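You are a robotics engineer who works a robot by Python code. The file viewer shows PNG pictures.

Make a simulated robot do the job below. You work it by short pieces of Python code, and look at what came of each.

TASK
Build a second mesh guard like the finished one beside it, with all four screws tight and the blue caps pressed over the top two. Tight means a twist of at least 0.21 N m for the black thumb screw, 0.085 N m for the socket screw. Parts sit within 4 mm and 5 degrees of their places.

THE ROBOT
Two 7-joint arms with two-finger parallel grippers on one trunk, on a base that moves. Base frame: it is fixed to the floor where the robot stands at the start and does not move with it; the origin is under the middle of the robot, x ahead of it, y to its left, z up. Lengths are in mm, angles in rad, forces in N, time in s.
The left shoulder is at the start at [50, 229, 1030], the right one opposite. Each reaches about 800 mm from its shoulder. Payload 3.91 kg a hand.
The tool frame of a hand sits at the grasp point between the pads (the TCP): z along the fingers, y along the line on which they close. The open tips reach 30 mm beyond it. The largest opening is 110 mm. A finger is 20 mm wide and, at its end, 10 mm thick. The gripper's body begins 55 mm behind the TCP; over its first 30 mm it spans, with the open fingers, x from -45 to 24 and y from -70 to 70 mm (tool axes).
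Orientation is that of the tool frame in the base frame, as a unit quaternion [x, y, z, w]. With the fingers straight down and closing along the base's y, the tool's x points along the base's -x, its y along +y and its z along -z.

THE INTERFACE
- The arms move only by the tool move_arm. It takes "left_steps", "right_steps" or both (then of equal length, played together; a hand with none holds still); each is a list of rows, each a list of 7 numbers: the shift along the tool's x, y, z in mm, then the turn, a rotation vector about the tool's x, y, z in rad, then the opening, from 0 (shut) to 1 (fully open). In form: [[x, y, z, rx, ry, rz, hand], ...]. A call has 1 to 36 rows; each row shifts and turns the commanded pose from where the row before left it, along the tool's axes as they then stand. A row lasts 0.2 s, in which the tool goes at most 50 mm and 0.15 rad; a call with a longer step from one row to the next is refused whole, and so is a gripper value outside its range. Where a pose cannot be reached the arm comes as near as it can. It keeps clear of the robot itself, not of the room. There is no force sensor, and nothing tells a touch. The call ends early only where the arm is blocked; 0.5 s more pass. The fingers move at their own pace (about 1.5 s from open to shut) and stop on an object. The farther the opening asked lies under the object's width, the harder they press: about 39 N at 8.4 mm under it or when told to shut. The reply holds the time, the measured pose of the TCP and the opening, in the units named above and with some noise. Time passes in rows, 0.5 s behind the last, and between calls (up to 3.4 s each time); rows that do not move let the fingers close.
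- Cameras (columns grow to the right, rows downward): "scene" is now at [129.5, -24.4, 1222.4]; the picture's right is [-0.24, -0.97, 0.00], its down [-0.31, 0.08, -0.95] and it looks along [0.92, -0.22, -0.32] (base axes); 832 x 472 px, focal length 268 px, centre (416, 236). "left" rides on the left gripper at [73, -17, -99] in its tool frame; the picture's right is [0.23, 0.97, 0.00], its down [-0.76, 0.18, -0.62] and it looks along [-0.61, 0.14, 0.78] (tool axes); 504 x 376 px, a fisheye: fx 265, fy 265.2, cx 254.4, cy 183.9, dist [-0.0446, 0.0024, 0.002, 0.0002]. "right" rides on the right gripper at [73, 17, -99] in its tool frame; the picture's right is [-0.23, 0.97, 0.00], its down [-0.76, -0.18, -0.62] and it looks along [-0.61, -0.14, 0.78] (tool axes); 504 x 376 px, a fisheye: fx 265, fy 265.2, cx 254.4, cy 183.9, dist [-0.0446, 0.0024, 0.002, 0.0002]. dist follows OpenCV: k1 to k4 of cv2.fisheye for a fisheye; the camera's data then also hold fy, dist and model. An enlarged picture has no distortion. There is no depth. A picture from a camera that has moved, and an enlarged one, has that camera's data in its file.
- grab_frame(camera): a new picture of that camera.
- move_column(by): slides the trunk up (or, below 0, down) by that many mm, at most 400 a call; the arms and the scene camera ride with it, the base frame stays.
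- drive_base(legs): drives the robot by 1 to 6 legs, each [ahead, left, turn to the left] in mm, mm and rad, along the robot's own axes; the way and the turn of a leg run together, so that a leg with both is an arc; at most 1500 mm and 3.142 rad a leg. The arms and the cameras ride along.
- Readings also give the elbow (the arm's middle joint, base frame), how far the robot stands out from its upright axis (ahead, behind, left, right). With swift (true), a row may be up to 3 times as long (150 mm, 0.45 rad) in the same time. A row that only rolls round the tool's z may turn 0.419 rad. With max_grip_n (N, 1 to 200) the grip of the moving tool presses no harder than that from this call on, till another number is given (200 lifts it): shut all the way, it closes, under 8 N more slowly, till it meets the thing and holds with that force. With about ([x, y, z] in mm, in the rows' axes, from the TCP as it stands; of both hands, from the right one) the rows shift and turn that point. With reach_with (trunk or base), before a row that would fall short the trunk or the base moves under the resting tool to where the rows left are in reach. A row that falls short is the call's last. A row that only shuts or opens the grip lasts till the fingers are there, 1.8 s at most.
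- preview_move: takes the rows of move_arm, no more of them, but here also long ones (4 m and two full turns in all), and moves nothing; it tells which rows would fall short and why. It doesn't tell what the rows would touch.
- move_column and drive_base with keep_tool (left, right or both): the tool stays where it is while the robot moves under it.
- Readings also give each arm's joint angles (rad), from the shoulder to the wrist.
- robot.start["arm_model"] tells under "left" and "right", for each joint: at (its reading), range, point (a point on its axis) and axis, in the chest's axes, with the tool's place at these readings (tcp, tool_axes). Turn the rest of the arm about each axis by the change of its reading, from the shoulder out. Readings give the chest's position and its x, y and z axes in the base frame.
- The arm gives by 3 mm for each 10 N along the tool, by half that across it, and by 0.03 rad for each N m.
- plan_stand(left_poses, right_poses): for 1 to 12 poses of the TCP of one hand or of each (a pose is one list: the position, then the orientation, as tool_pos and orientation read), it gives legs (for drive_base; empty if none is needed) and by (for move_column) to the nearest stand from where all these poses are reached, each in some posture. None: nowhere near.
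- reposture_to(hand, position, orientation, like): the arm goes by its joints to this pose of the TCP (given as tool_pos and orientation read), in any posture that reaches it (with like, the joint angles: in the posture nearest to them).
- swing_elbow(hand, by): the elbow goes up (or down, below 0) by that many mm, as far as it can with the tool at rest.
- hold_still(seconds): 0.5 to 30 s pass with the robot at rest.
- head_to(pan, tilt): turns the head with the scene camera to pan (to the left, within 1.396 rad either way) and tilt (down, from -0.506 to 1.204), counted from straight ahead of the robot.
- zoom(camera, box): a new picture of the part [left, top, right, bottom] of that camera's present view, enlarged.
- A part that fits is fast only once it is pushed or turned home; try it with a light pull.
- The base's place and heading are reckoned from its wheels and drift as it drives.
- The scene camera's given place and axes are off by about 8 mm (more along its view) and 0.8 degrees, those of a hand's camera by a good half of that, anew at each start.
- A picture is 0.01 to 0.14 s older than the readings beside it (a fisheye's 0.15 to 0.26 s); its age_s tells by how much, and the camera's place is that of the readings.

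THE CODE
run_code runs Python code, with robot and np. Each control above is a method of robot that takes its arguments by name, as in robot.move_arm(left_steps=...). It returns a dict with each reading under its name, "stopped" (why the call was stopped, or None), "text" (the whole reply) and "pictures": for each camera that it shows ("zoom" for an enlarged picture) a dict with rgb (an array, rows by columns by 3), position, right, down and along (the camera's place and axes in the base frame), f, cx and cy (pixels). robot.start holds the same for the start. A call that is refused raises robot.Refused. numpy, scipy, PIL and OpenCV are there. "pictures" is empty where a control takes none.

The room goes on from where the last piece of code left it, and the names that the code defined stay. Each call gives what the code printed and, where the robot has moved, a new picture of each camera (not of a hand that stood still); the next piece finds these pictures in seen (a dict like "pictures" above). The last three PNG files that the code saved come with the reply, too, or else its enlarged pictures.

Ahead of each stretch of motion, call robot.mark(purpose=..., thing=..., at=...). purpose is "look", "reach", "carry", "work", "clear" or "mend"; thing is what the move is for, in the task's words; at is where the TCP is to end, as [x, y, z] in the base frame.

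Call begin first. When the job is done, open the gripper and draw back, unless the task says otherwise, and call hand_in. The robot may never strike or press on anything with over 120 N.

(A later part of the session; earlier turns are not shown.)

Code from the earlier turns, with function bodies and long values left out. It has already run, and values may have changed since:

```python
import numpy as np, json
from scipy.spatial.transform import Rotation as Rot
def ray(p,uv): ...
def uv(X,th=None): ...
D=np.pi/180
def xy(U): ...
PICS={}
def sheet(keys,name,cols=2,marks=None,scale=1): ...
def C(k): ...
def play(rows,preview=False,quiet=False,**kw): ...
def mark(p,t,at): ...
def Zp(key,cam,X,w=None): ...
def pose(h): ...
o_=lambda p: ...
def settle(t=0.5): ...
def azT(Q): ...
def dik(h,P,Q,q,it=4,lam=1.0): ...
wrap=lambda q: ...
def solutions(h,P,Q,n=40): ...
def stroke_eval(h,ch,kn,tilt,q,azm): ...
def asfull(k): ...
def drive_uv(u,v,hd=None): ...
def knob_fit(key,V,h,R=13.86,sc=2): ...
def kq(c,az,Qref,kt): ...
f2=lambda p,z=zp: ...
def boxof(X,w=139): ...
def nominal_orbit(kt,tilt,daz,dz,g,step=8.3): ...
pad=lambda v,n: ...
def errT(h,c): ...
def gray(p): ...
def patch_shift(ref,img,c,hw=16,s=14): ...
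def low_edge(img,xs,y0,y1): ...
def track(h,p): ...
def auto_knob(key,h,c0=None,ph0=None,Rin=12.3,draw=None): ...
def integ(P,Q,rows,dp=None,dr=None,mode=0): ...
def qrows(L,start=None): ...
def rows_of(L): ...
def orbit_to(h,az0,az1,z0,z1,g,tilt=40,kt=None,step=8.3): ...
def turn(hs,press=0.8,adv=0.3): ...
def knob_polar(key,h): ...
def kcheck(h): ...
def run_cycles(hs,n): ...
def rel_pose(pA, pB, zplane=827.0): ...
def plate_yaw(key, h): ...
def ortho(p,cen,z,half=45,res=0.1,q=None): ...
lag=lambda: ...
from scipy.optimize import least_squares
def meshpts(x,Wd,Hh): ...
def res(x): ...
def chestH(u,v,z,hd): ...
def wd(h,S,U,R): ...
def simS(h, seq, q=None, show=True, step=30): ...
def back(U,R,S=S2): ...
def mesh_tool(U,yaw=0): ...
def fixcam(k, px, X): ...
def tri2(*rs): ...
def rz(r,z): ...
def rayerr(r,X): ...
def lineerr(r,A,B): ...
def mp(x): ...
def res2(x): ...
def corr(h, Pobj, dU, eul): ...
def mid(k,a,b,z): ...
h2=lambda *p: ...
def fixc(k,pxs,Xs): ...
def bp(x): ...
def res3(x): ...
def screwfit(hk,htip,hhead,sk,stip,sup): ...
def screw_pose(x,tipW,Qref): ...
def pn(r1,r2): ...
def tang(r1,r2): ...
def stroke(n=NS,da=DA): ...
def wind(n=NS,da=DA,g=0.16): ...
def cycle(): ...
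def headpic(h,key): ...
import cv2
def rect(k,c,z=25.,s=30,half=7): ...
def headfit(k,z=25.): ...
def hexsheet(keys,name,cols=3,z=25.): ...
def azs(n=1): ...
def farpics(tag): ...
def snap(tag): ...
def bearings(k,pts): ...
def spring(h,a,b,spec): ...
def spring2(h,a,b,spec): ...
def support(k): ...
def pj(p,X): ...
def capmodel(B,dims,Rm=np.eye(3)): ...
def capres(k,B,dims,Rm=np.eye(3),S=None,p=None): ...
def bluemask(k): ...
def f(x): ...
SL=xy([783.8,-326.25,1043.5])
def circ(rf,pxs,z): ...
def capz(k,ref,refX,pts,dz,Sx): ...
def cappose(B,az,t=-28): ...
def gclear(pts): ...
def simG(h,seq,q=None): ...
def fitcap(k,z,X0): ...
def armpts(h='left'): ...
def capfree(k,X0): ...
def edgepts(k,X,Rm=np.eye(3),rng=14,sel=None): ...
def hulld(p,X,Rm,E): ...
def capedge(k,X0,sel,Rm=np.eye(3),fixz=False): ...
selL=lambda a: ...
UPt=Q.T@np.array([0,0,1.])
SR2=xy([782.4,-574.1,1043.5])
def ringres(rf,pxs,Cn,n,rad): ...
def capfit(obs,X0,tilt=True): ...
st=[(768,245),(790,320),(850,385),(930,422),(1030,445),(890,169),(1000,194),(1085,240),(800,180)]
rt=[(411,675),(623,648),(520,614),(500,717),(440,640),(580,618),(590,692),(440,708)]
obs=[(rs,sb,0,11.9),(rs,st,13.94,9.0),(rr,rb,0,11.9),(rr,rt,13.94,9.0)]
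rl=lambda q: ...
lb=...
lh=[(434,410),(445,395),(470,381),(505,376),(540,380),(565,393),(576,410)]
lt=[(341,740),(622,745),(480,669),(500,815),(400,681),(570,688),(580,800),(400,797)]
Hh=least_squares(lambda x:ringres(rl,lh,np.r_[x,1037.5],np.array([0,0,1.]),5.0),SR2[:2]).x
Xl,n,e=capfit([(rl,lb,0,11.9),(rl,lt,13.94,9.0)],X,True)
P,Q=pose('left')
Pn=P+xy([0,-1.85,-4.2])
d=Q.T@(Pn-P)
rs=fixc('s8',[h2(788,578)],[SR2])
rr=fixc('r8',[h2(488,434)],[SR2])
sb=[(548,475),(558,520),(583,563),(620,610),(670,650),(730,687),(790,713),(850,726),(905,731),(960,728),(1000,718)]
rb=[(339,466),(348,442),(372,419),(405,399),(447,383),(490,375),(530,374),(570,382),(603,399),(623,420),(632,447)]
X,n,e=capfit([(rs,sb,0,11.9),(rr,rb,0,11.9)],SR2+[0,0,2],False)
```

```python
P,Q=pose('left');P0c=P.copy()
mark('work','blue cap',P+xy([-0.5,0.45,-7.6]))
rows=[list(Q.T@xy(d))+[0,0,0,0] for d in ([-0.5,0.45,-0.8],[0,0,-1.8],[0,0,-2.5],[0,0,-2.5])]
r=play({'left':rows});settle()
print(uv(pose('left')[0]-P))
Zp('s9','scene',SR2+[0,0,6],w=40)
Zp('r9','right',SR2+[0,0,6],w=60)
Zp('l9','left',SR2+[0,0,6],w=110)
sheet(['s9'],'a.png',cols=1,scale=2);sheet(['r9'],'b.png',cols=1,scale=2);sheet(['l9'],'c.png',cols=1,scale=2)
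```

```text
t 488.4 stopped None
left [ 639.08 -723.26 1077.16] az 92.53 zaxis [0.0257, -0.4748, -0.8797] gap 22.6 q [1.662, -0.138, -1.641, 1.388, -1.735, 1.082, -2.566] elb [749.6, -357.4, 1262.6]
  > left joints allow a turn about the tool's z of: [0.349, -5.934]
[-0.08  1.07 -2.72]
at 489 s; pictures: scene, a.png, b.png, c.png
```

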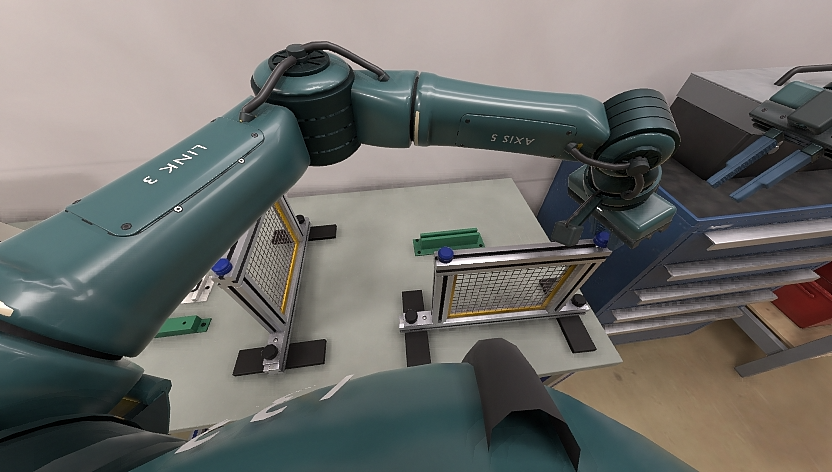

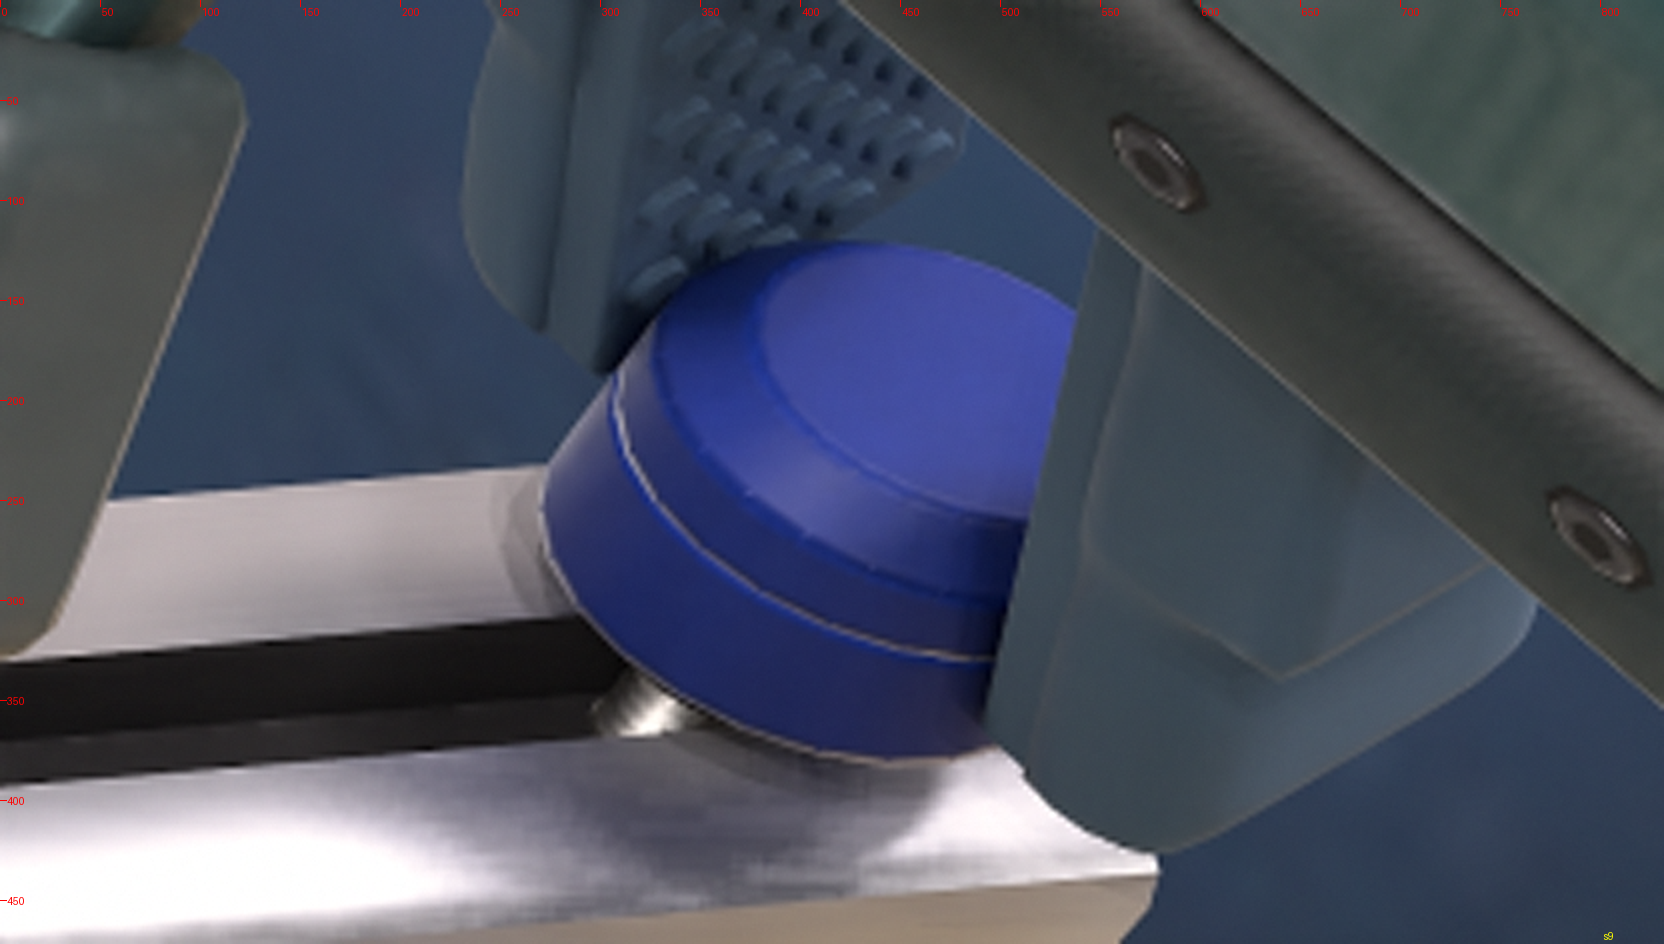

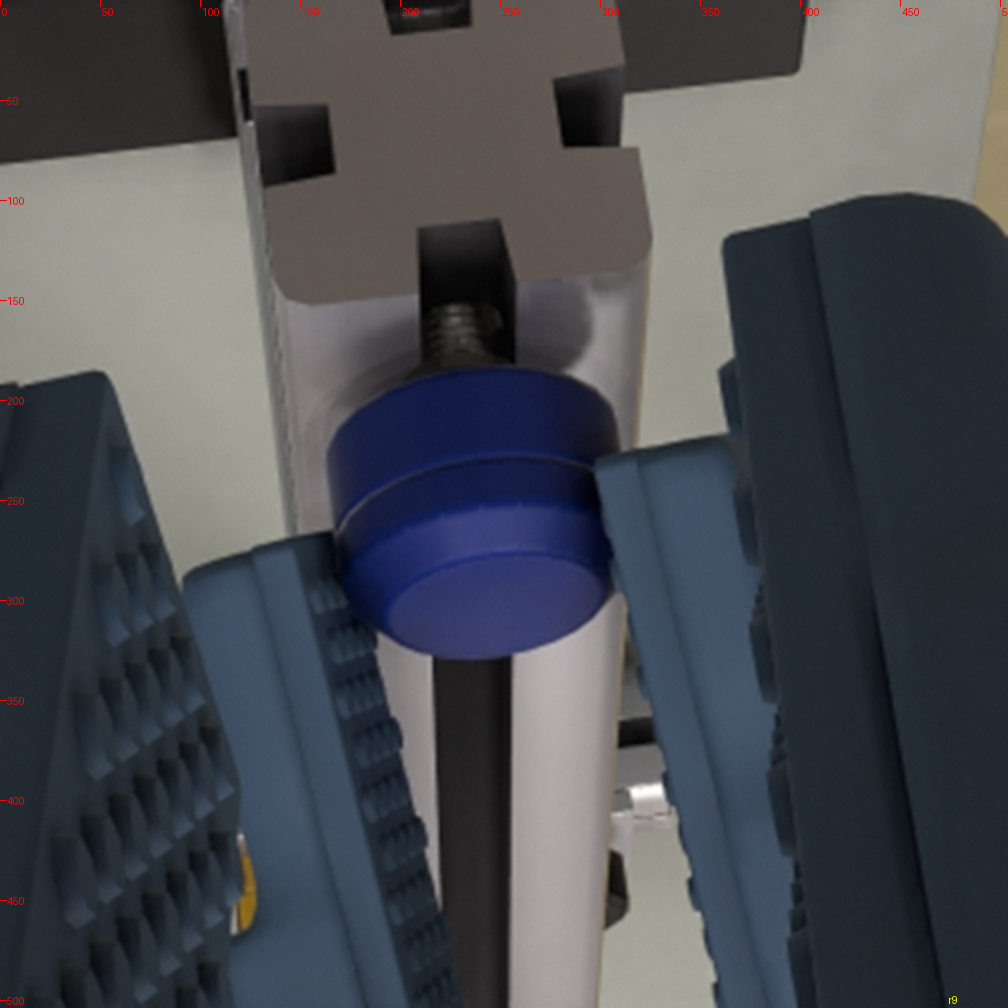

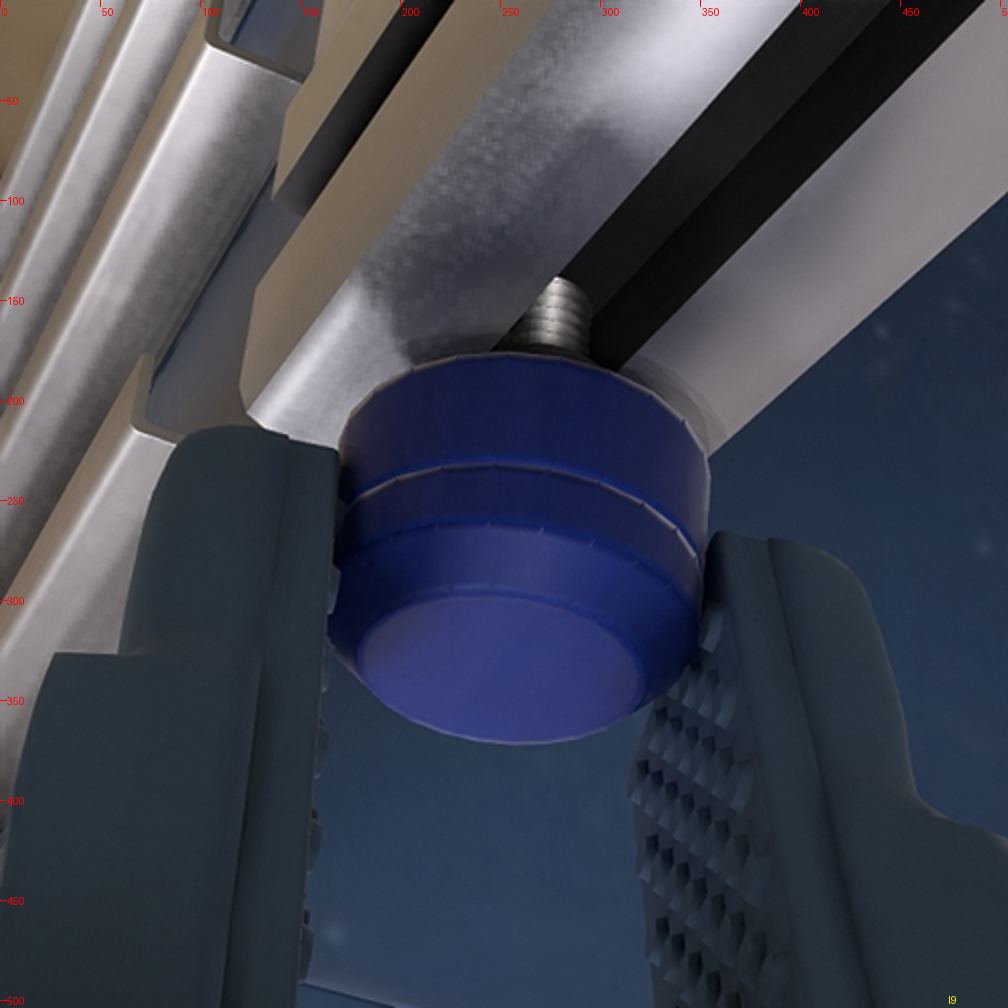

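```python
rs=fixc('s9',[h2(787.5,577)],[SR2]);rr=fixc('r9',[h2(467,444)],[SR2])
sb=[(541,510),(551,555),(576,596),(613,643),(662,682),(722,718),(782,744),(843,758),(897,763),(950,760),(995,748)]
rb=[(328,460),(337,436),(360,412),(394,392),(436,376),(478,368),(518,367),(558,375),(591,392),(611,413),(620,440)]
X,n,e=capfit([(rs,sb,0,11.9),(rr,rb,0,11.9)],SR2+[0,0,2],False);print('bottom only',uv(X-SR2),e)
st=[(760,318),(782,393),(842,458),(922,495),(1020,518),(880,243),(990,268),(1070,310),(792,254)]
rt=[(387,615),(599,588),(496,554),(476,658),(416,580),(556,558),(566,632),(416,648)]
X,n,e=capfit([(rs,sb,0,11.9),(rr,rb,0,11.9),(rs,st,13.94,9.0),(rr,rt,13.94,9.0)],SR2+[0,0,2],True);print(uv(X-SR2),uv(n)/D,e)
print([k for k in PICS][-60:])
```

```text
s9 fix mm 0.5116201428310537
r9 fix mm 3.0368688398050905
bottom only [-0.44 -0.31  0.44] 0.10531048922513055
[-0.39  0.03  0.71] [-0.1  -1.99 57.26] 0.26543510626592526
['El1', 'El2', 'El3', 'El4', 'El5', 'Er0', 'Er1', 'Er2', 'Er3', 'Er4', 'Er5', 'hr7', 'hl7', 'Fl0', 'Fl1', 'Fl2', 'Fl3', 'Fl4', 'Fl5', 'Fr0', 'Fr1', 'Fr2', 'Fr3', 'Fr4', 'Fr5', 'Gl0', 'Gl1', 'Gl2', 'Gl3', 'Gl4', 'Gl5', 'Gr0', 'Gr1', 'Gr2', 'Gr3', 'Gr4', 'Gr5', 'hr8', 'hl8', 'c2', 'cf', 'c3', 'cg', 'c1', 's3', 's4', 'l4', 's5', 'l5', 's6', 'r6', 's7', 'r7', 'l7', 's8', 'r8', 'l8', 's9', 'r9', 'l9']
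at 489 s; pictures: none, as the robot has not moved
```

```python
P,Q=pose('left')
mark('work','blue cap',P+xy([0.4,0.25,0.3]))
rows=[list(Q.T@xy(d))+[0,0,0,0] for d in ([0,0,3.5],[0.4,0.25,2.7])]
r=play({'left':rows});settle()
print(uv(pose('left')[0]-P))
Zp('s10','scene',SR2+[0,0,6],w=40)
Zp('r10','right',SR2+[0,0,6],w=60)
Zp('l10','left',SR2+[0,0,6],w=110)
sheet(['s10'],'a.png',cols=1,scale=2);sheet(['r10'],'b.png',cols=1,scale=2);sheet(['l10'],'c.png',cols=1,scale=2)
```

```text
t 489.5 stopped None
left [ 639.2  -723.15 1078.01] az 92.62 zaxis [0.0237, -0.4685, -0.8831] gap 22.6 q [1.663, -0.138, -1.639, 1.386, -1.728, 1.087, -2.569] elb [749.6, -357.4, 1262.6]
  > left joints allow a turn about the tool's z of: [0.349, -5.934]
[ 0.1  -0.01  0.81]
at 490 s; pictures: scene, a.png, b.png, c.png
```

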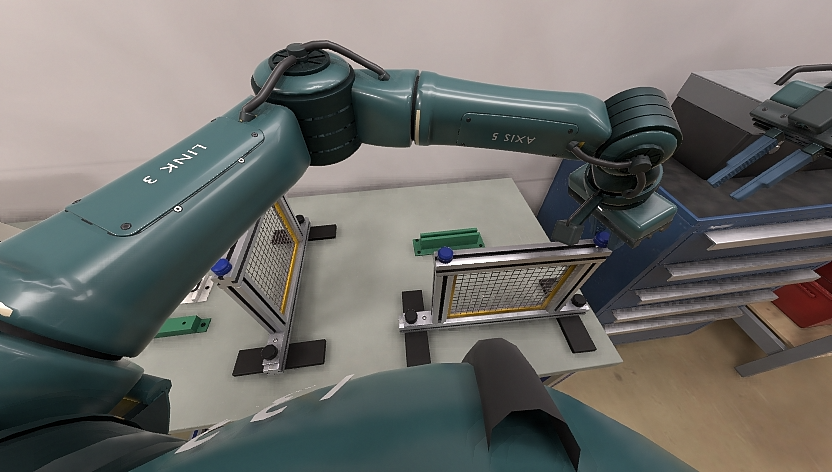

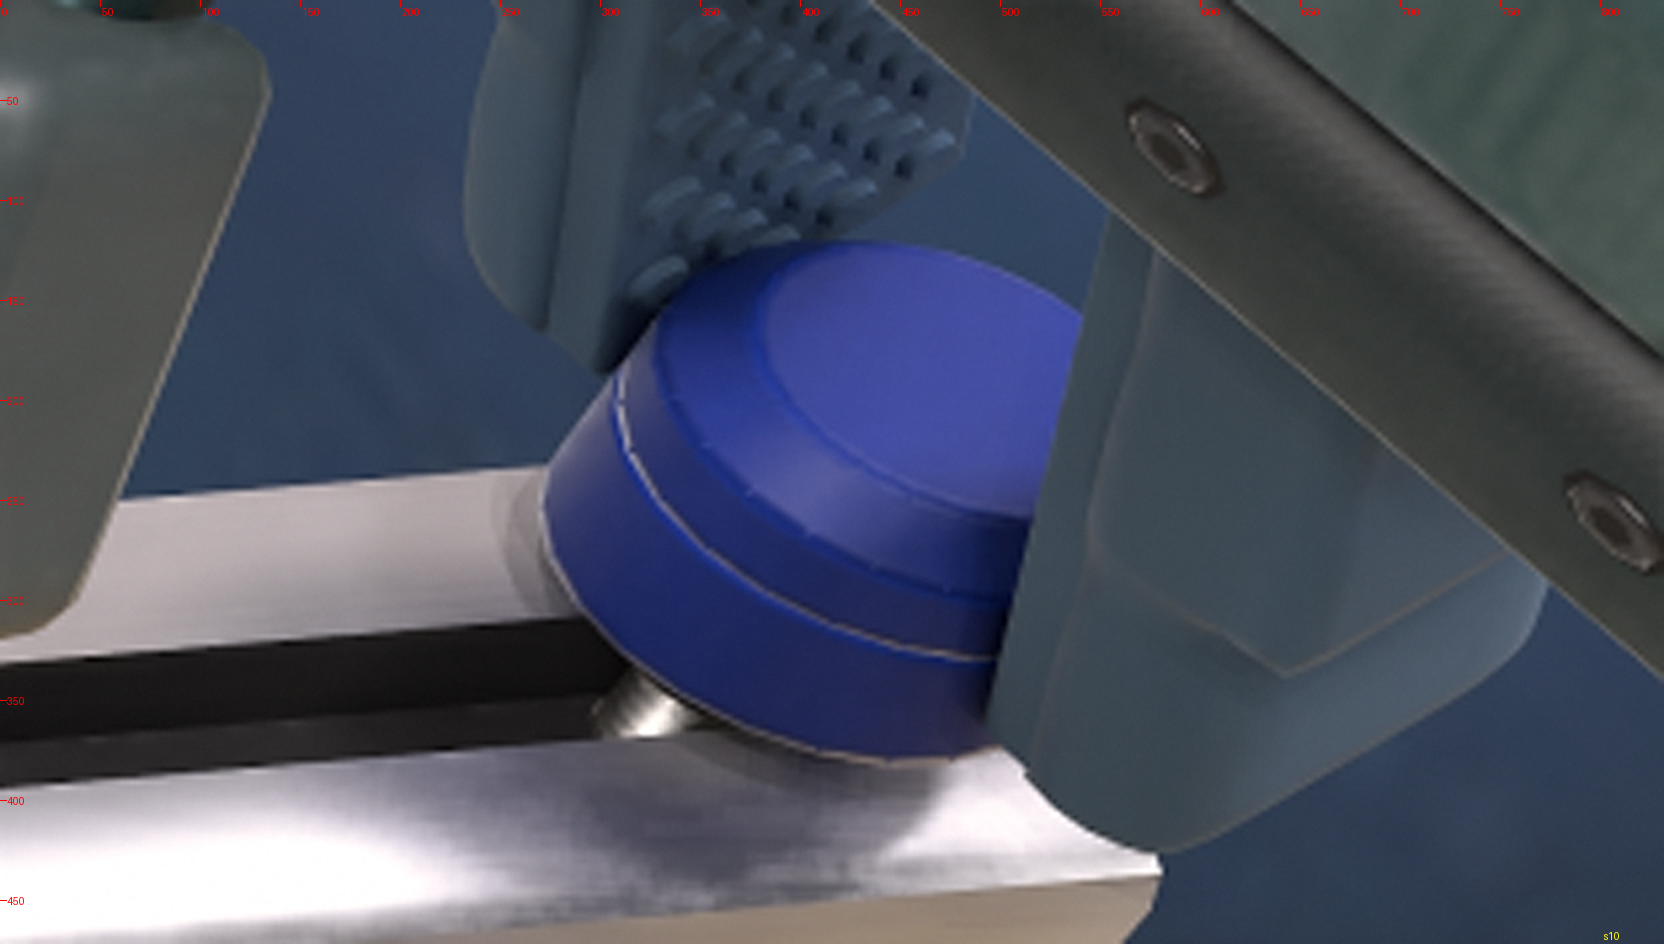

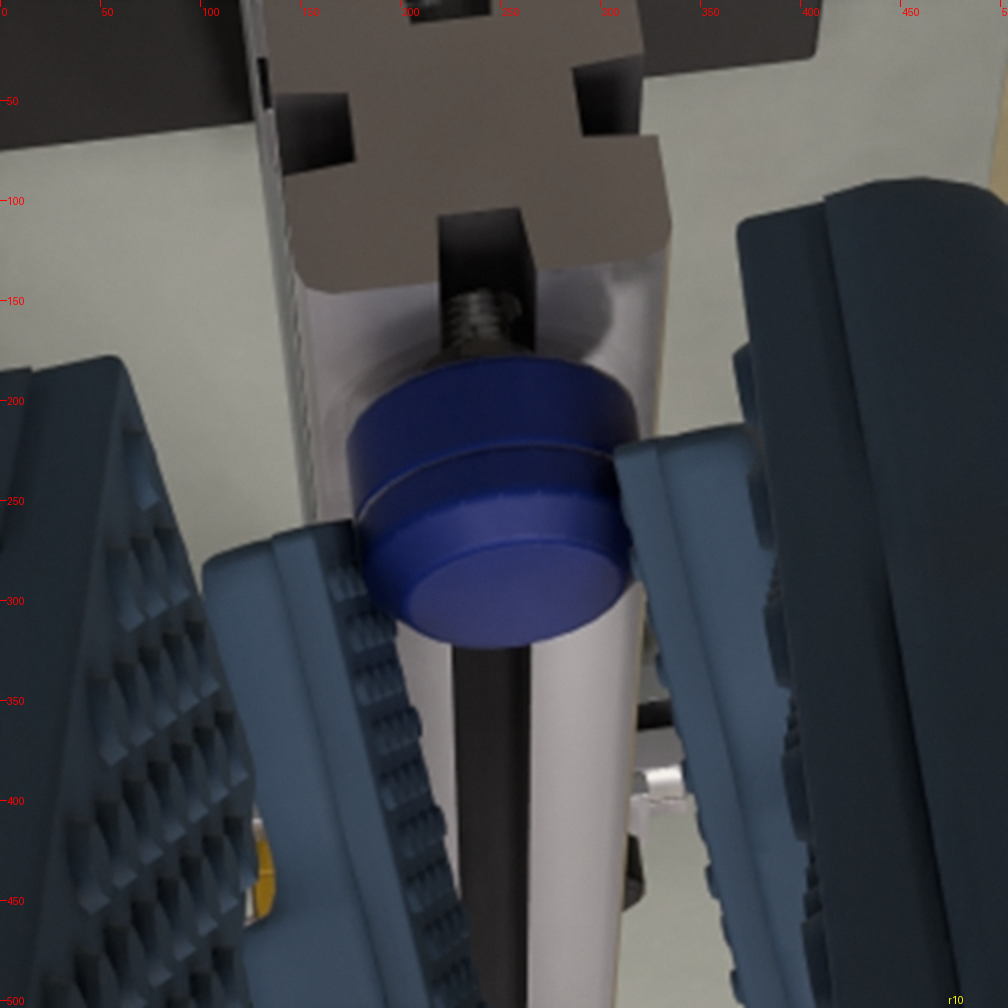

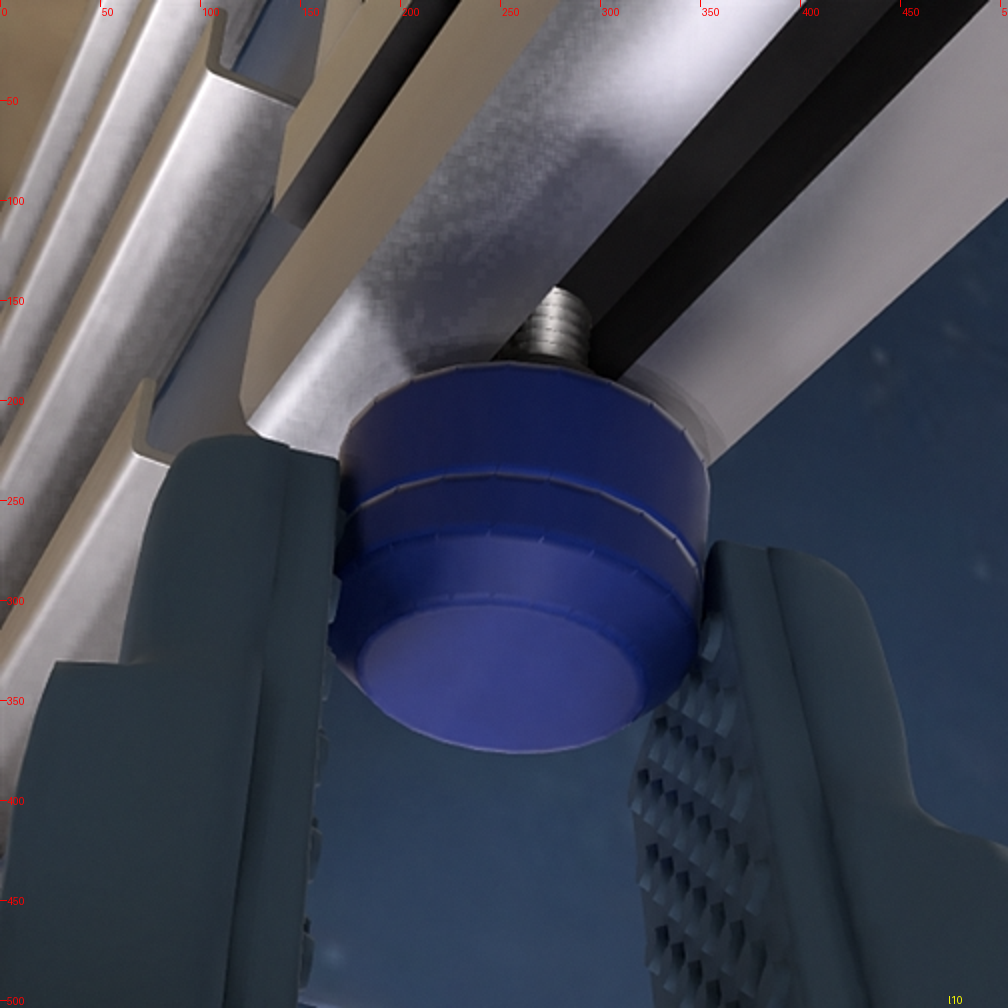

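```python
P,Q=pose('left')
mark('work','blue cap',P+xy([0,0,1.0]))
r=play({'left':[list(Q.T@xy([0,0,1.0]))+[0,0,0,0]]});settle()
print(uv(pose('left')[0]-P))
Zp('s11','scene',SR2+[0,0,6],w=40)
Zp('r11','right',SR2+[0,0,6],w=60)
Zp('l11','left',SR2+[0,0,6],w=110)
def shift(k0,k1,box,m=40):
    g=lambda k:cv2.GaussianBlur(PICS[k]['rgb'].astype(np.float32),(0,0),1.0)
    def e(k):
        a=np.log(g(k)+8);return np.dstack([cv2.Sobel(a,cv2.CV_32F,1,0).mean(2),cv2.Sobel(a,cv2.CV_32F,0,1).mean(2)])
    l,t,r_,b=box;A=e(k0)[t:b,l:r_];Bm=e(k1);l0,t0=max(l-m,0),max(t-m,0)
    res=cv2.matchTemplate(Bm[t0:b+m,l0:r_+m],A,cv2.TM_CCORR_NORMED);y,x=np.unravel_index(res.argmax(),res.shape)
    f=lambda a,b_,c:0.5*(a-c)/(a-2*b_+c)
    return np.array([x+f(*res[y,x-1:x+2])+l0-l,y+f(*res[y-1:y+2,x])+t0-t]),res.max()
def capoff(ks,kr):
    # cap offset from head, by tracking against s9/r9
    a,c1=shift('s9',ks,(280,190,480,385));b,c2=shift('s9',ks,(100,390,600,465));c,c3=shift('r9',kr,(175,215,295,335));d,c4=shift('r9',kr,(130,20,320,150))
    rs=fixc(ks,[h2(787.5,577)+b],[SR2]);rr=fixc(kr,[h2(467,444)+d],[SR2])
    X,n,e=capfit([(rs,[np.array(q)+2*a for q in sb],0,11.9),(rr,[np.array(q)+2*c for q in rb],0,11.9)],SR2,False)
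    print(a,b,c,d,np.round([c1,c2,c3,c4],2));return uv(X-SR2),e
for ks,kr in [('s8','r8'),('s10','r10'),('s11','r11')]: print(ks,capoff(ks,kr))
sheet(['s11','r11','l11'],'a.png')
```

```text
t 490.5 stopped None
left [ 637.8  -725.46 1079.39] az 92.51 zaxis [0.0247, -0.4681, -0.8833] gap 22.6 q [1.665, -0.14, -1.637, 1.384, -1.726, 1.091, -2.571] elb [747.0, -355.6, 1262.1]
  > left joints allow a turn about the tool's z of: [0.349, -5.934]
[-0.75 -2.38  1.39]
s8 fix mm 0.5442422527721285
r8 fix mm 2.704403187430183
[  4.7  -16.12] [0.73 0.69] [6.4  3.19] [ 9.99 -5.07] [0.54 0.46 0.85 0.98]
s8 (array([ 0.41, -0.52,  1.93]), np.float64(0.12427216726570635))
s10 fix mm 0.601812906719154
r10 fix mm 2.092036068280873
[ 1.13 -0.14] [1.27 0.08] [ 9.7  -5.72] [ 9.84 -5.91] [0.93 0.95 0.97 0.98]
s10 (array([-0.4 , -0.34,  0.45]), np.float64(0.10778990923174168))
s11 fix mm 1.75199666770076
r11 fix mm 2.0602816325605495
[ 6.99 -6.85] [15.37 -0.93] [10.58  0.69] [ 9.96 -5.31] [0.61 0.56 0.93 0.98]
s11 (array([-0.24,  0.55,  1.07]), np.float64(0.14927038106506477))
at 491 s; pictures: scene, a.png
```

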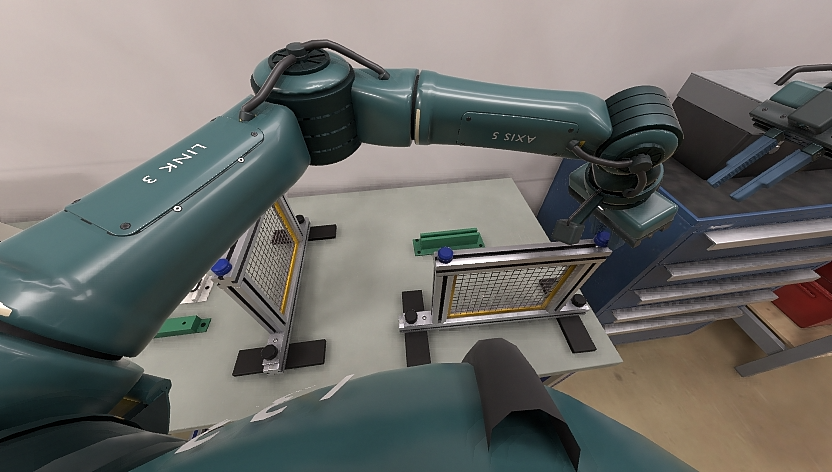

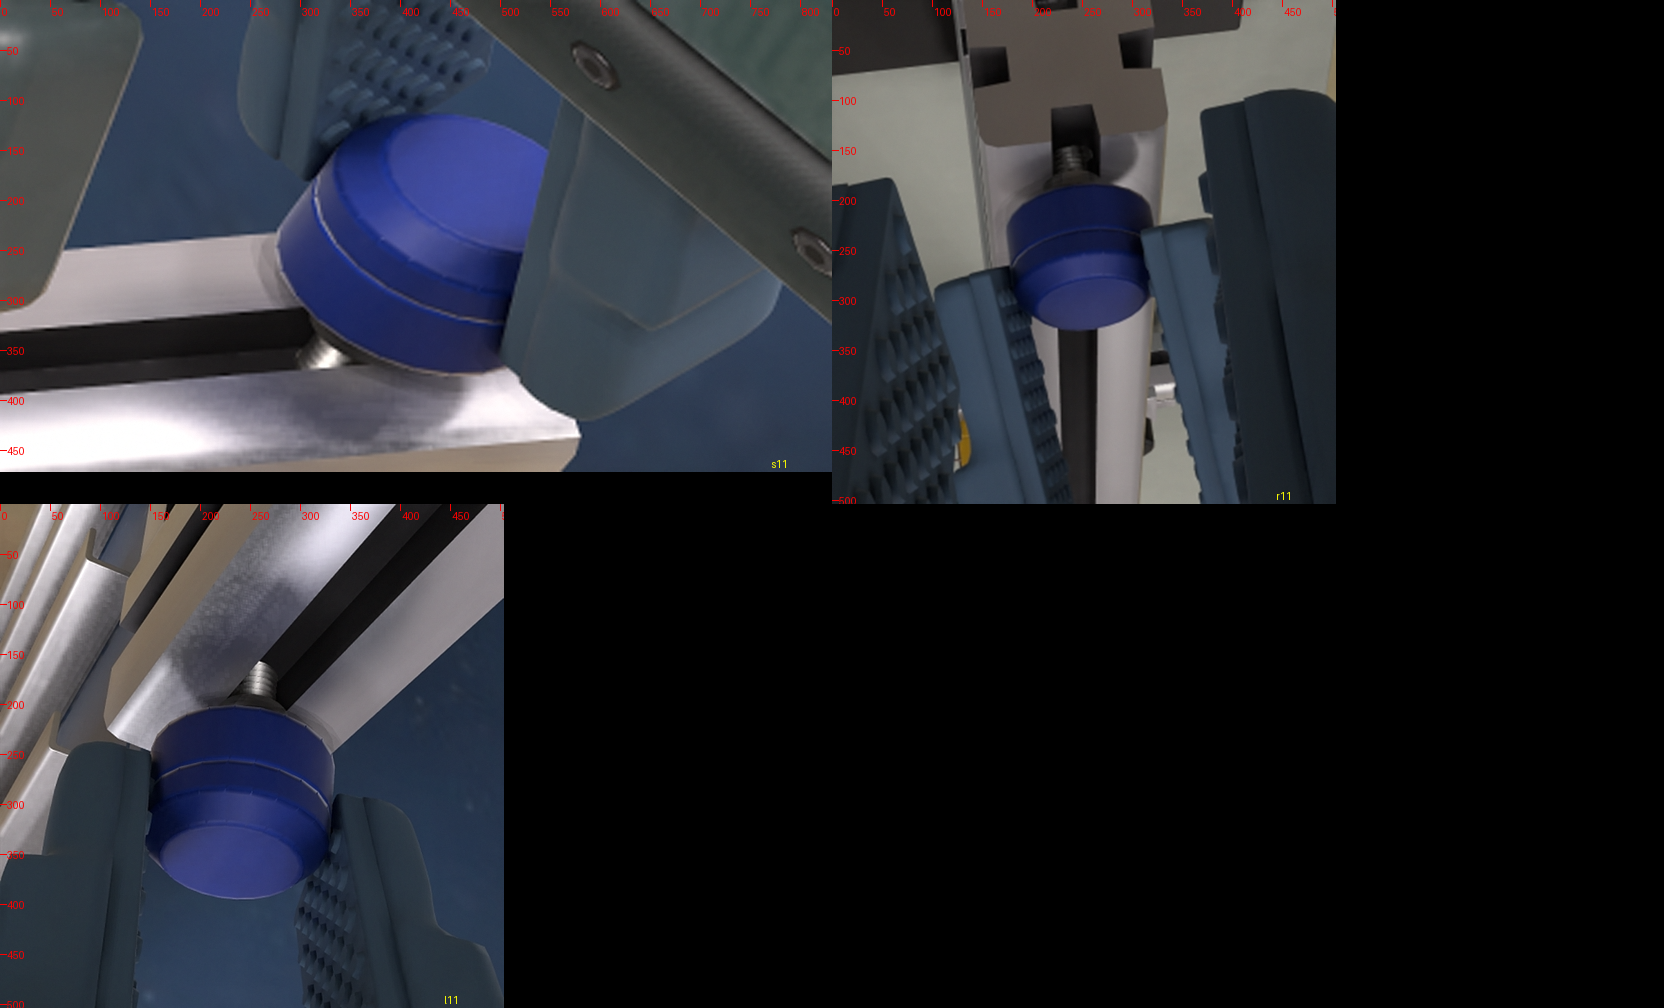

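```python
def capoff(ks,kr):
    a,c1=shift('s9',ks,(280,190,480,385));b,c2=shift('s9',ks,(545,434,600,468),m=20);c,c3=shift('r9',kr,(175,215,295,335));d,c4=shift('r9',kr,(130,20,320,150))
    rs=fixc(ks,[h2(787.5,577)+b],[SR2]);rr=fixc(kr,[h2(467,444)+d],[SR2])
    X,n,e=capfit([(rs,[np.array(q)+2*a for q in sb],0,11.9),(rr,[np.array(q)+2*c for q in rb],0,11.9)],SR2,False)
    print(a,b,c,d,np.round([c1,c2,c3,c4],2));return uv(X-SR2),e
def shift(k0,k1,box,m=40):
    g=lambda k:cv2.GaussianBlur(PICS[k]['rgb'].astype(np.float32),(0,0),1.0)
    def e(k):
        a=np.log(g(k)+8);return np.pad(np.dstack([cv2.Sobel(a,cv2.CV_32F,1,0).mean(2),cv2.Sobel(a,cv2.CV_32F,0,1).mean(2)]),((m,m),(m,m),(0,0)))
    l,t,r_,b=box;A=e(k0)[t+m:b+m,l+m:r_+m];Bm=e(k1)
    res=cv2.matchTemplate(Bm[t:b+2*m,l:r_+2*m],A,cv2.TM_CCORR_NORMED);res=np.nan_to_num(res)[1:-1,1:-1];y,x=np.unravel_index(res[1:-1,1:-1].argmax(),res[1:-1,1:-1].shape);x+=1;y+=1
    f=lambda a,b_,c:0.5*(a-c)/(a-2*b_+c)
    return np.array([x+1+f(*res[y,x-1:x+2])-m,y+1+f(*res[y-1:y+2,x])-m]),res.max()
for ks,kr in [('s8','r8'),('s10','r10'),('s11','r11')]: print(ks,capoff(ks,kr))
sheet(['l11'],'a.png',cols=1,scale=2)
for k in ['s6','s7','s8','s9','s10','s11']: print(k,PICS[k]['f'],PICS[k]['cx'],PICS[k]['cy'])
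```

```text
s8 fix mm 0.5413931953683715
r8 fix mm 2.704403187430183
[  4.7  -16.12] [0.73 0.83] [6.4  3.19] [ 9.99 -5.07] [0.54 0.95 0.85 0.98]
s8 (array([ 0.42, -0.53,  1.94]), np.float64(0.12534390240986398))
s10 fix mm 0.5570638900043547
r10 fix mm 2.092036068280873
[ 1.13 -0.14] [0.89 0.68] [ 9.7  -5.72] [ 9.84 -5.91] [0.93 0.95 0.97 0.98]
s10 (array([-0.37, -0.39,  0.48]), np.float64(0.10990137585998201))
s11 fix mm 0.5402633229151456
r11 fix mm 2.0602816325605495
[ 6.99 -6.85] [0.71 0.78] [10.58  0.69] [ 9.96 -5.31] [0.61 0.95 0.93 0.98]
s11 (array([-0.39, -0.44,  1.56]), np.float64(0.1142439355090005))
s6 4283.3 -2528.0 156.0
s7 4283.3 -2560.0 188.0
s8 4283.3 -2560.0 188.0
s9 4283.3 -2560.0 188.0
s10 4283.3 -2560.0 188.0
s11 4283.3 -2560.0 188.0
at 491 s; pictures: a.png
```

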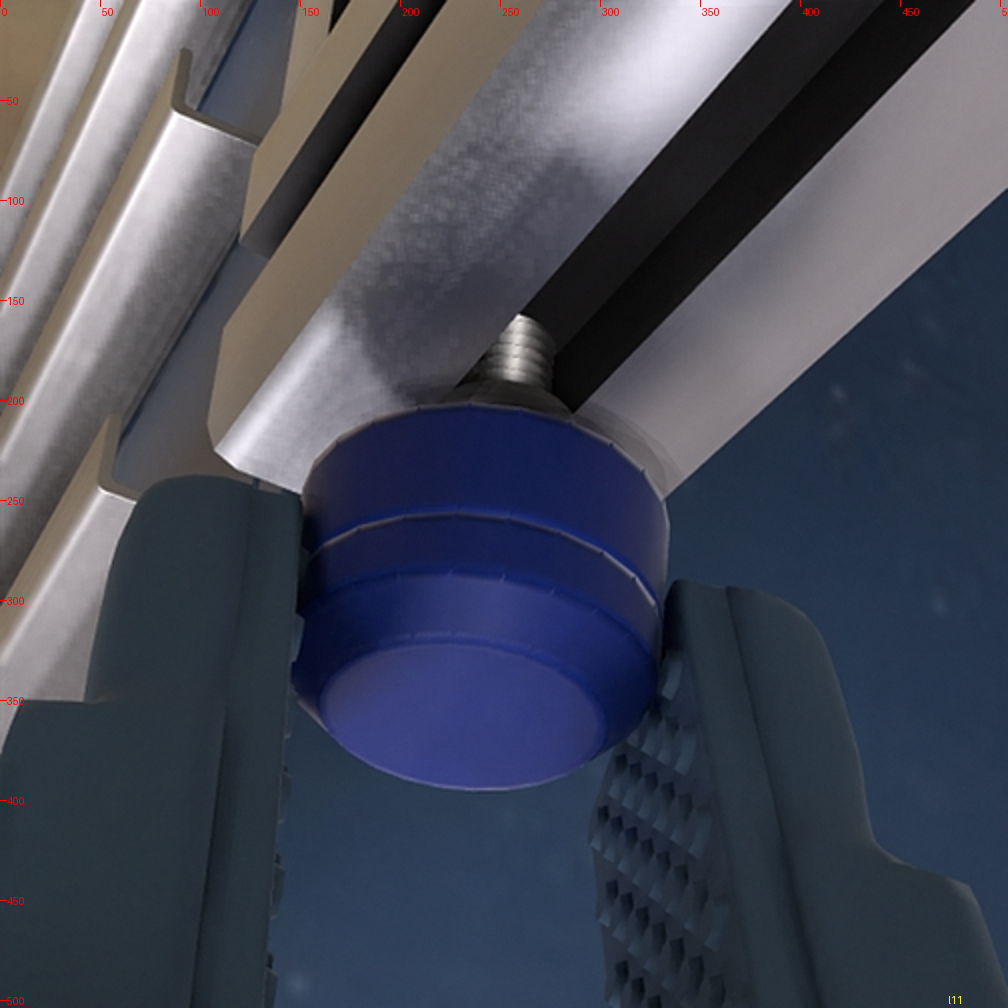

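```python
def nudge(d,tag,n=1):
    P,Q=pose('left');mark('work','blue cap',P+xy(d))
    r=play({'left':[list(Q.T@xy(np.array(d)/n))+[0,0,0,0]]*n},quiet=True);settle()
    print('moved',uv(pose('left')[0]-P),pose('left')[1]@UPt)
    Zp('s'+tag,'scene',SR2+[0,0,6],w=40);Zp('r'+tag,'right',SR2+[0,0,6],w=60);Zp('l'+tag,'left',SR2+[0,0,6],w=110)
    sheet(['s'+tag,'r'+tag,'l'+tag],'a.png')
    try: print(capoff('s'+tag,'r'+tag))
    except Exception as ex: print(ex)
nudge([0.45,0.5,-0.6],'12')
```

```text
moved [ 1.08  1.73 -1.35] [-0.  0.  1.]
s12 fix mm 0.5459559979862486
r12 fix mm 2.068515804920043
[-13.47  -7.82] [0.8  0.88] [ 3.82 -1.58] [10.08 -5.08] [0.64 0.95 0.77 0.98]
(array([0.69, 0.47, 0.47]), np.float64(0.11505762179420585))
at 492 s; pictures: scene, a.png
```

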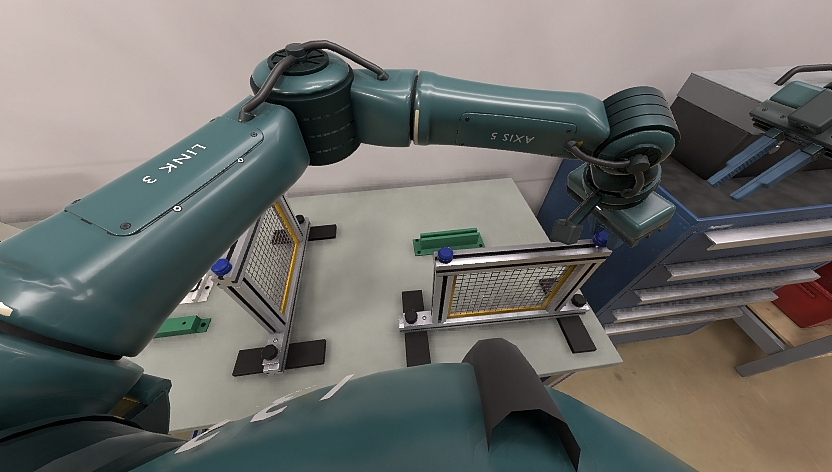

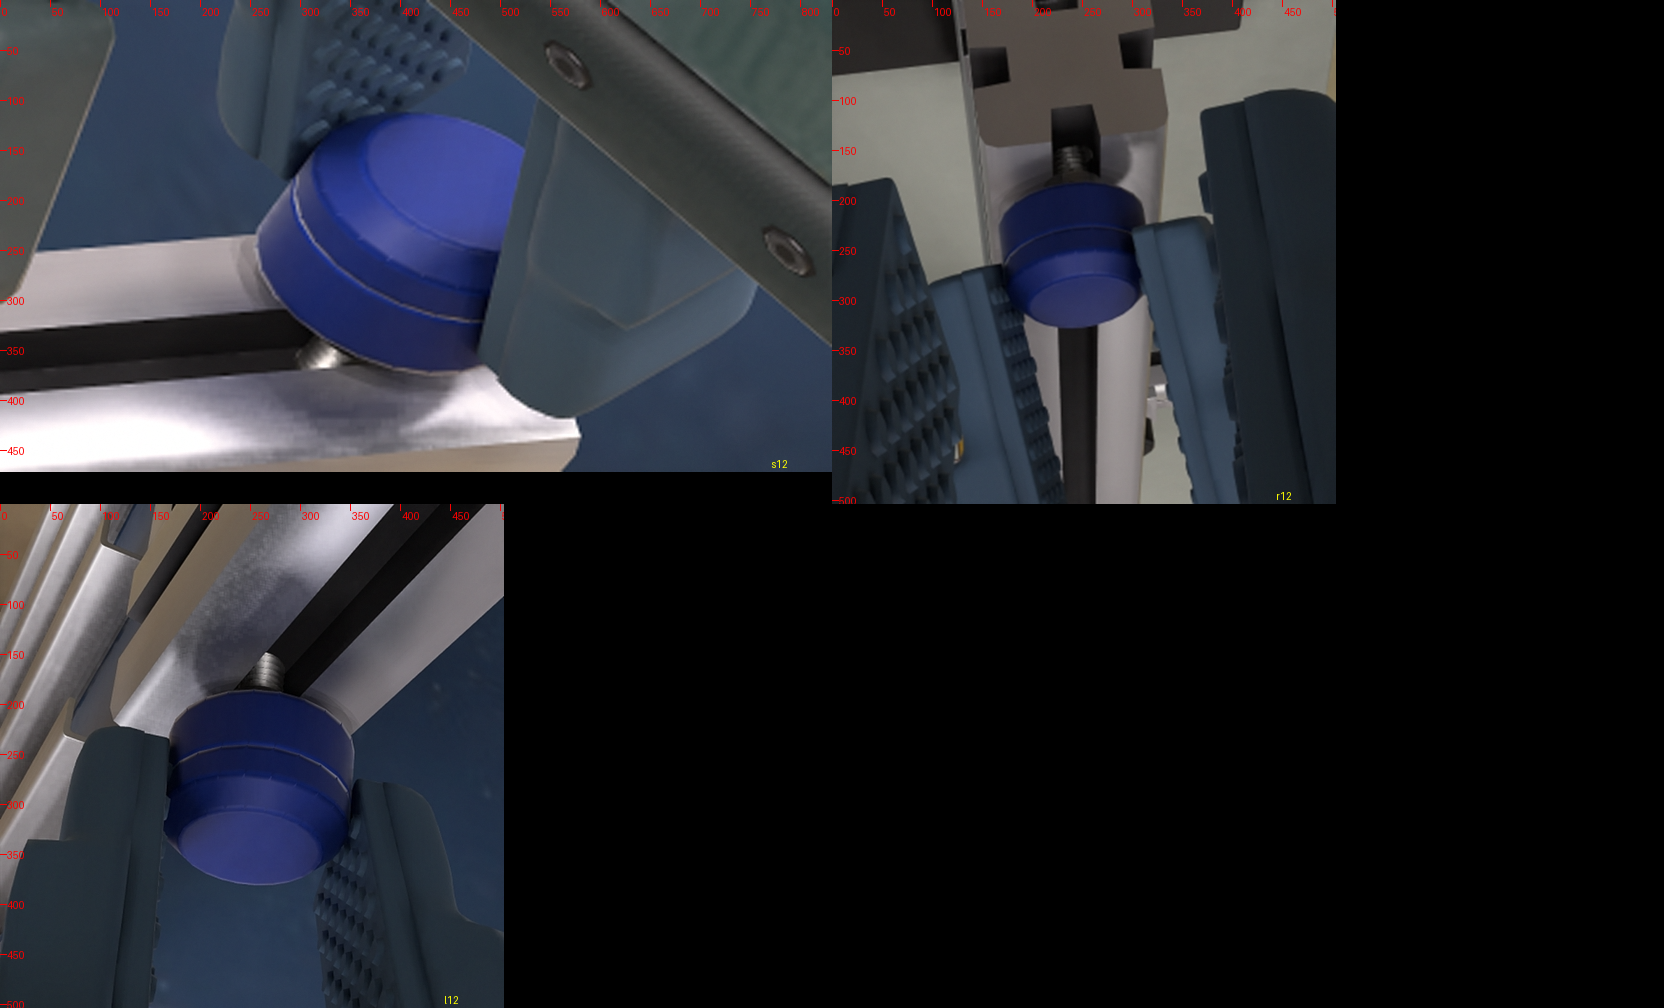

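```python
for k,p in PICS.items():
    if 'tool' in p:
        P_,Q_=p['tool']['left']
        if np.linalg.norm((P_-SL)[:2])<6 and P_[2]<1100 and abs(azT(Q_)-160)<4: print(k,p['cam'],uv(P_),round(azT(Q_),1))
print(list(PICS))
```

```text
Traceback (most recent call last):
  File "code222", line 3, in <module>
    P_,Q_=p['tool']['left']
          ~~~~~~~~~^^^^^^^^
KeyError: 'left'
at 492 s; pictures: none, as the robot has not moved
```

```python
for k,p in PICS.items():
    if 'tool' in p and 'left' in p['tool']:
        P_,Q_=p['tool']['left']
        if np.linalg.norm((P_-SL)[:2])<6 and P_[2]<1100 and abs(azT(Q_)-160)<4: print(k,p['cam'],uv(P_),round(azT(Q_),1))
print(list(PICS))
```

```text
r1 right [ 784.7  -325.78 1073.48] 160.0
['sA', 'sB', 'sC', 'sD', 'lA', 'lB', 'lC', 'lD', 'rA', 'rB', 'rC', 'sE', 'sF', 'sG', 'sH', 'sI', 'sJ', 'lF', 'rF', 'lG', 'lH', 'lI', 'lJ', 'sK', 'lF2', 'lK', 'lL', 'sL', 'lM', 'lN', 'lO', 'sM', 'rD', 'lP', 'rE', 'rG', 'sN', 'sO', 'sP', 'rKnee', 'rH', 'rI', 'rJ', 'rK', 'rL', 'sQ', 'lQ', 'lR', 'lS', 'sR', 'sS', 'rM', 'rN', 'sT', 'lT', 'sU', 'rO', 'sV', 'rP', 'rQ', 'lU', 'lV', 'sW', 'sX', 's1', 'l1', 'r1', 'r2', 's2', 'r3', 'kR0', 'kR1', 'kL1', 'kR', 'kL', 'kkleft', 'kkright', 'm1', 'm2', 's0', 'l0', 'r0', 'pl', 'pr', 'fg', 'fg2', 'ma', 'mb', 'mc', 'md', 'ba', 'bb', 'leg', 'kb1', 'kb2', 'pl0', 'pr0', 'l2', 'l3', 'b1', 'b2', 'b3', 'b4', 'b5', 'bc', 'sc', 'scr1', 'sr', 'hr0', 'hl0', 'hr1', 'hl1', 'hr2', 'hl2', 'hr3', 'hl3', 'ldl0', 'ldl1', 'ldl2', 'ldr0', 'ldr1', 'ldr2', 'hr4', 'hl4', 'Al0', 'Al1', 'Al2', 'Al3', 'Al4', 'Al5', 'Ar0', 'Ar1', 'Ar2', 'Ar3', 'Ar4', 'Ar5', 'Bl0', 'Bl1', 'Bl2', 'Bl3', 'Bl4', 'Bl5', 'Br0', 'Br1', 'Br2', 'Br3', 'Br4', 'Br5', 'hr5', 'hl5', 'Cl0', 'Cl1', 'Cl2', 'Cl3', 'Cl4', 'Cl5', 'Cr0', 'Cr1', 'Cr2', 'Cr3', 'Cr4', 'Cr5',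 'Dl0', 'Dl1', 'Dl2', 'Dl3', 'Dl4', 'Dl5', 'Dr0', 'Dr1', 'Dr2', 'Dr3', 'Dr4', 'Dr5', 'hr6', 'hl6', 'El0', 'El1', 'El2', 'El3', 'El4', 'El5', 'Er0', 'Er1', 'Er2', 'Er3', 'Er4', 'Er5', 'hr7', 'hl7', 'Fl0', 'Fl1', 'Fl2', 'Fl3', 'Fl4', 'Fl5', 'Fr0', 'Fr1', 'Fr2', 'Fr3', 'Fr4', 'Fr5', 'Gl0', 'Gl1', 'Gl2', 'Gl3', 'Gl4', 'Gl5', 'Gr0', 'Gr1', 'Gr2', 'Gr3', 'Gr4', 'Gr5', 'hr8', 'hl8', 'c2', 'cf', 'c3', 'cg', 'c1', 's3', 's4', 'l4', 's5', 'l5', 's6', 'r6', 's7', 'r7', 'l7', 's8', 'r8', 'l8', 's9', 'r9', 'l9', 's10', 'r10', 'l10', 's11', 'r11', 'l11', 's12', 'r12', 'l12']
at 492 s; pictures: none, as the robot has not moved
```

```python
def look(tag):
    Zp('s'+tag,'scene',SR2+[0,0,6],w=40);Zp('r'+tag,'right',SR2+[0,0,6],w=60);Zp('l'+tag,'left',SR2+[0,0,6],w=110)
    sheet(['s'+tag,'r'+tag,'l'+tag],'a.png')
    try: print(capoff('s'+tag,'r'+tag))
    except Exception as ex: print(ex)
P,Q=pose('left');mark('work','blue cap',P+xy([-0.7,-0.5,-1]))
s_=Q.T@xy([-0.72,-0.5,0])/3
rows=[list(s_+[0.15,0,0.55])+[0,0,0,0],list(s_+[0.05,0,0.2])+[0,0,0,0],list(s_+[0.05,0,0.2])+[0,0,0,0]]
r=play({'left':rows},quiet=True);settle();print(uv(pose('left')[0]-P));look('13')
```

```text
[-1.21 -1.27 -1.06]
s13 fix mm 0.5504685932839217
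r13 fix mm 2.047370491495167
[-4.18  5.94] [1.75 1.2 ] [ 9.79 -9.79] [10.23 -5.6 ] [0.79 0.95 0.98 0.96]
(array([-0.38, -0.22, -0.38]), np.float64(0.11172068938288407))
at 493 s; pictures: scene, a.png
```

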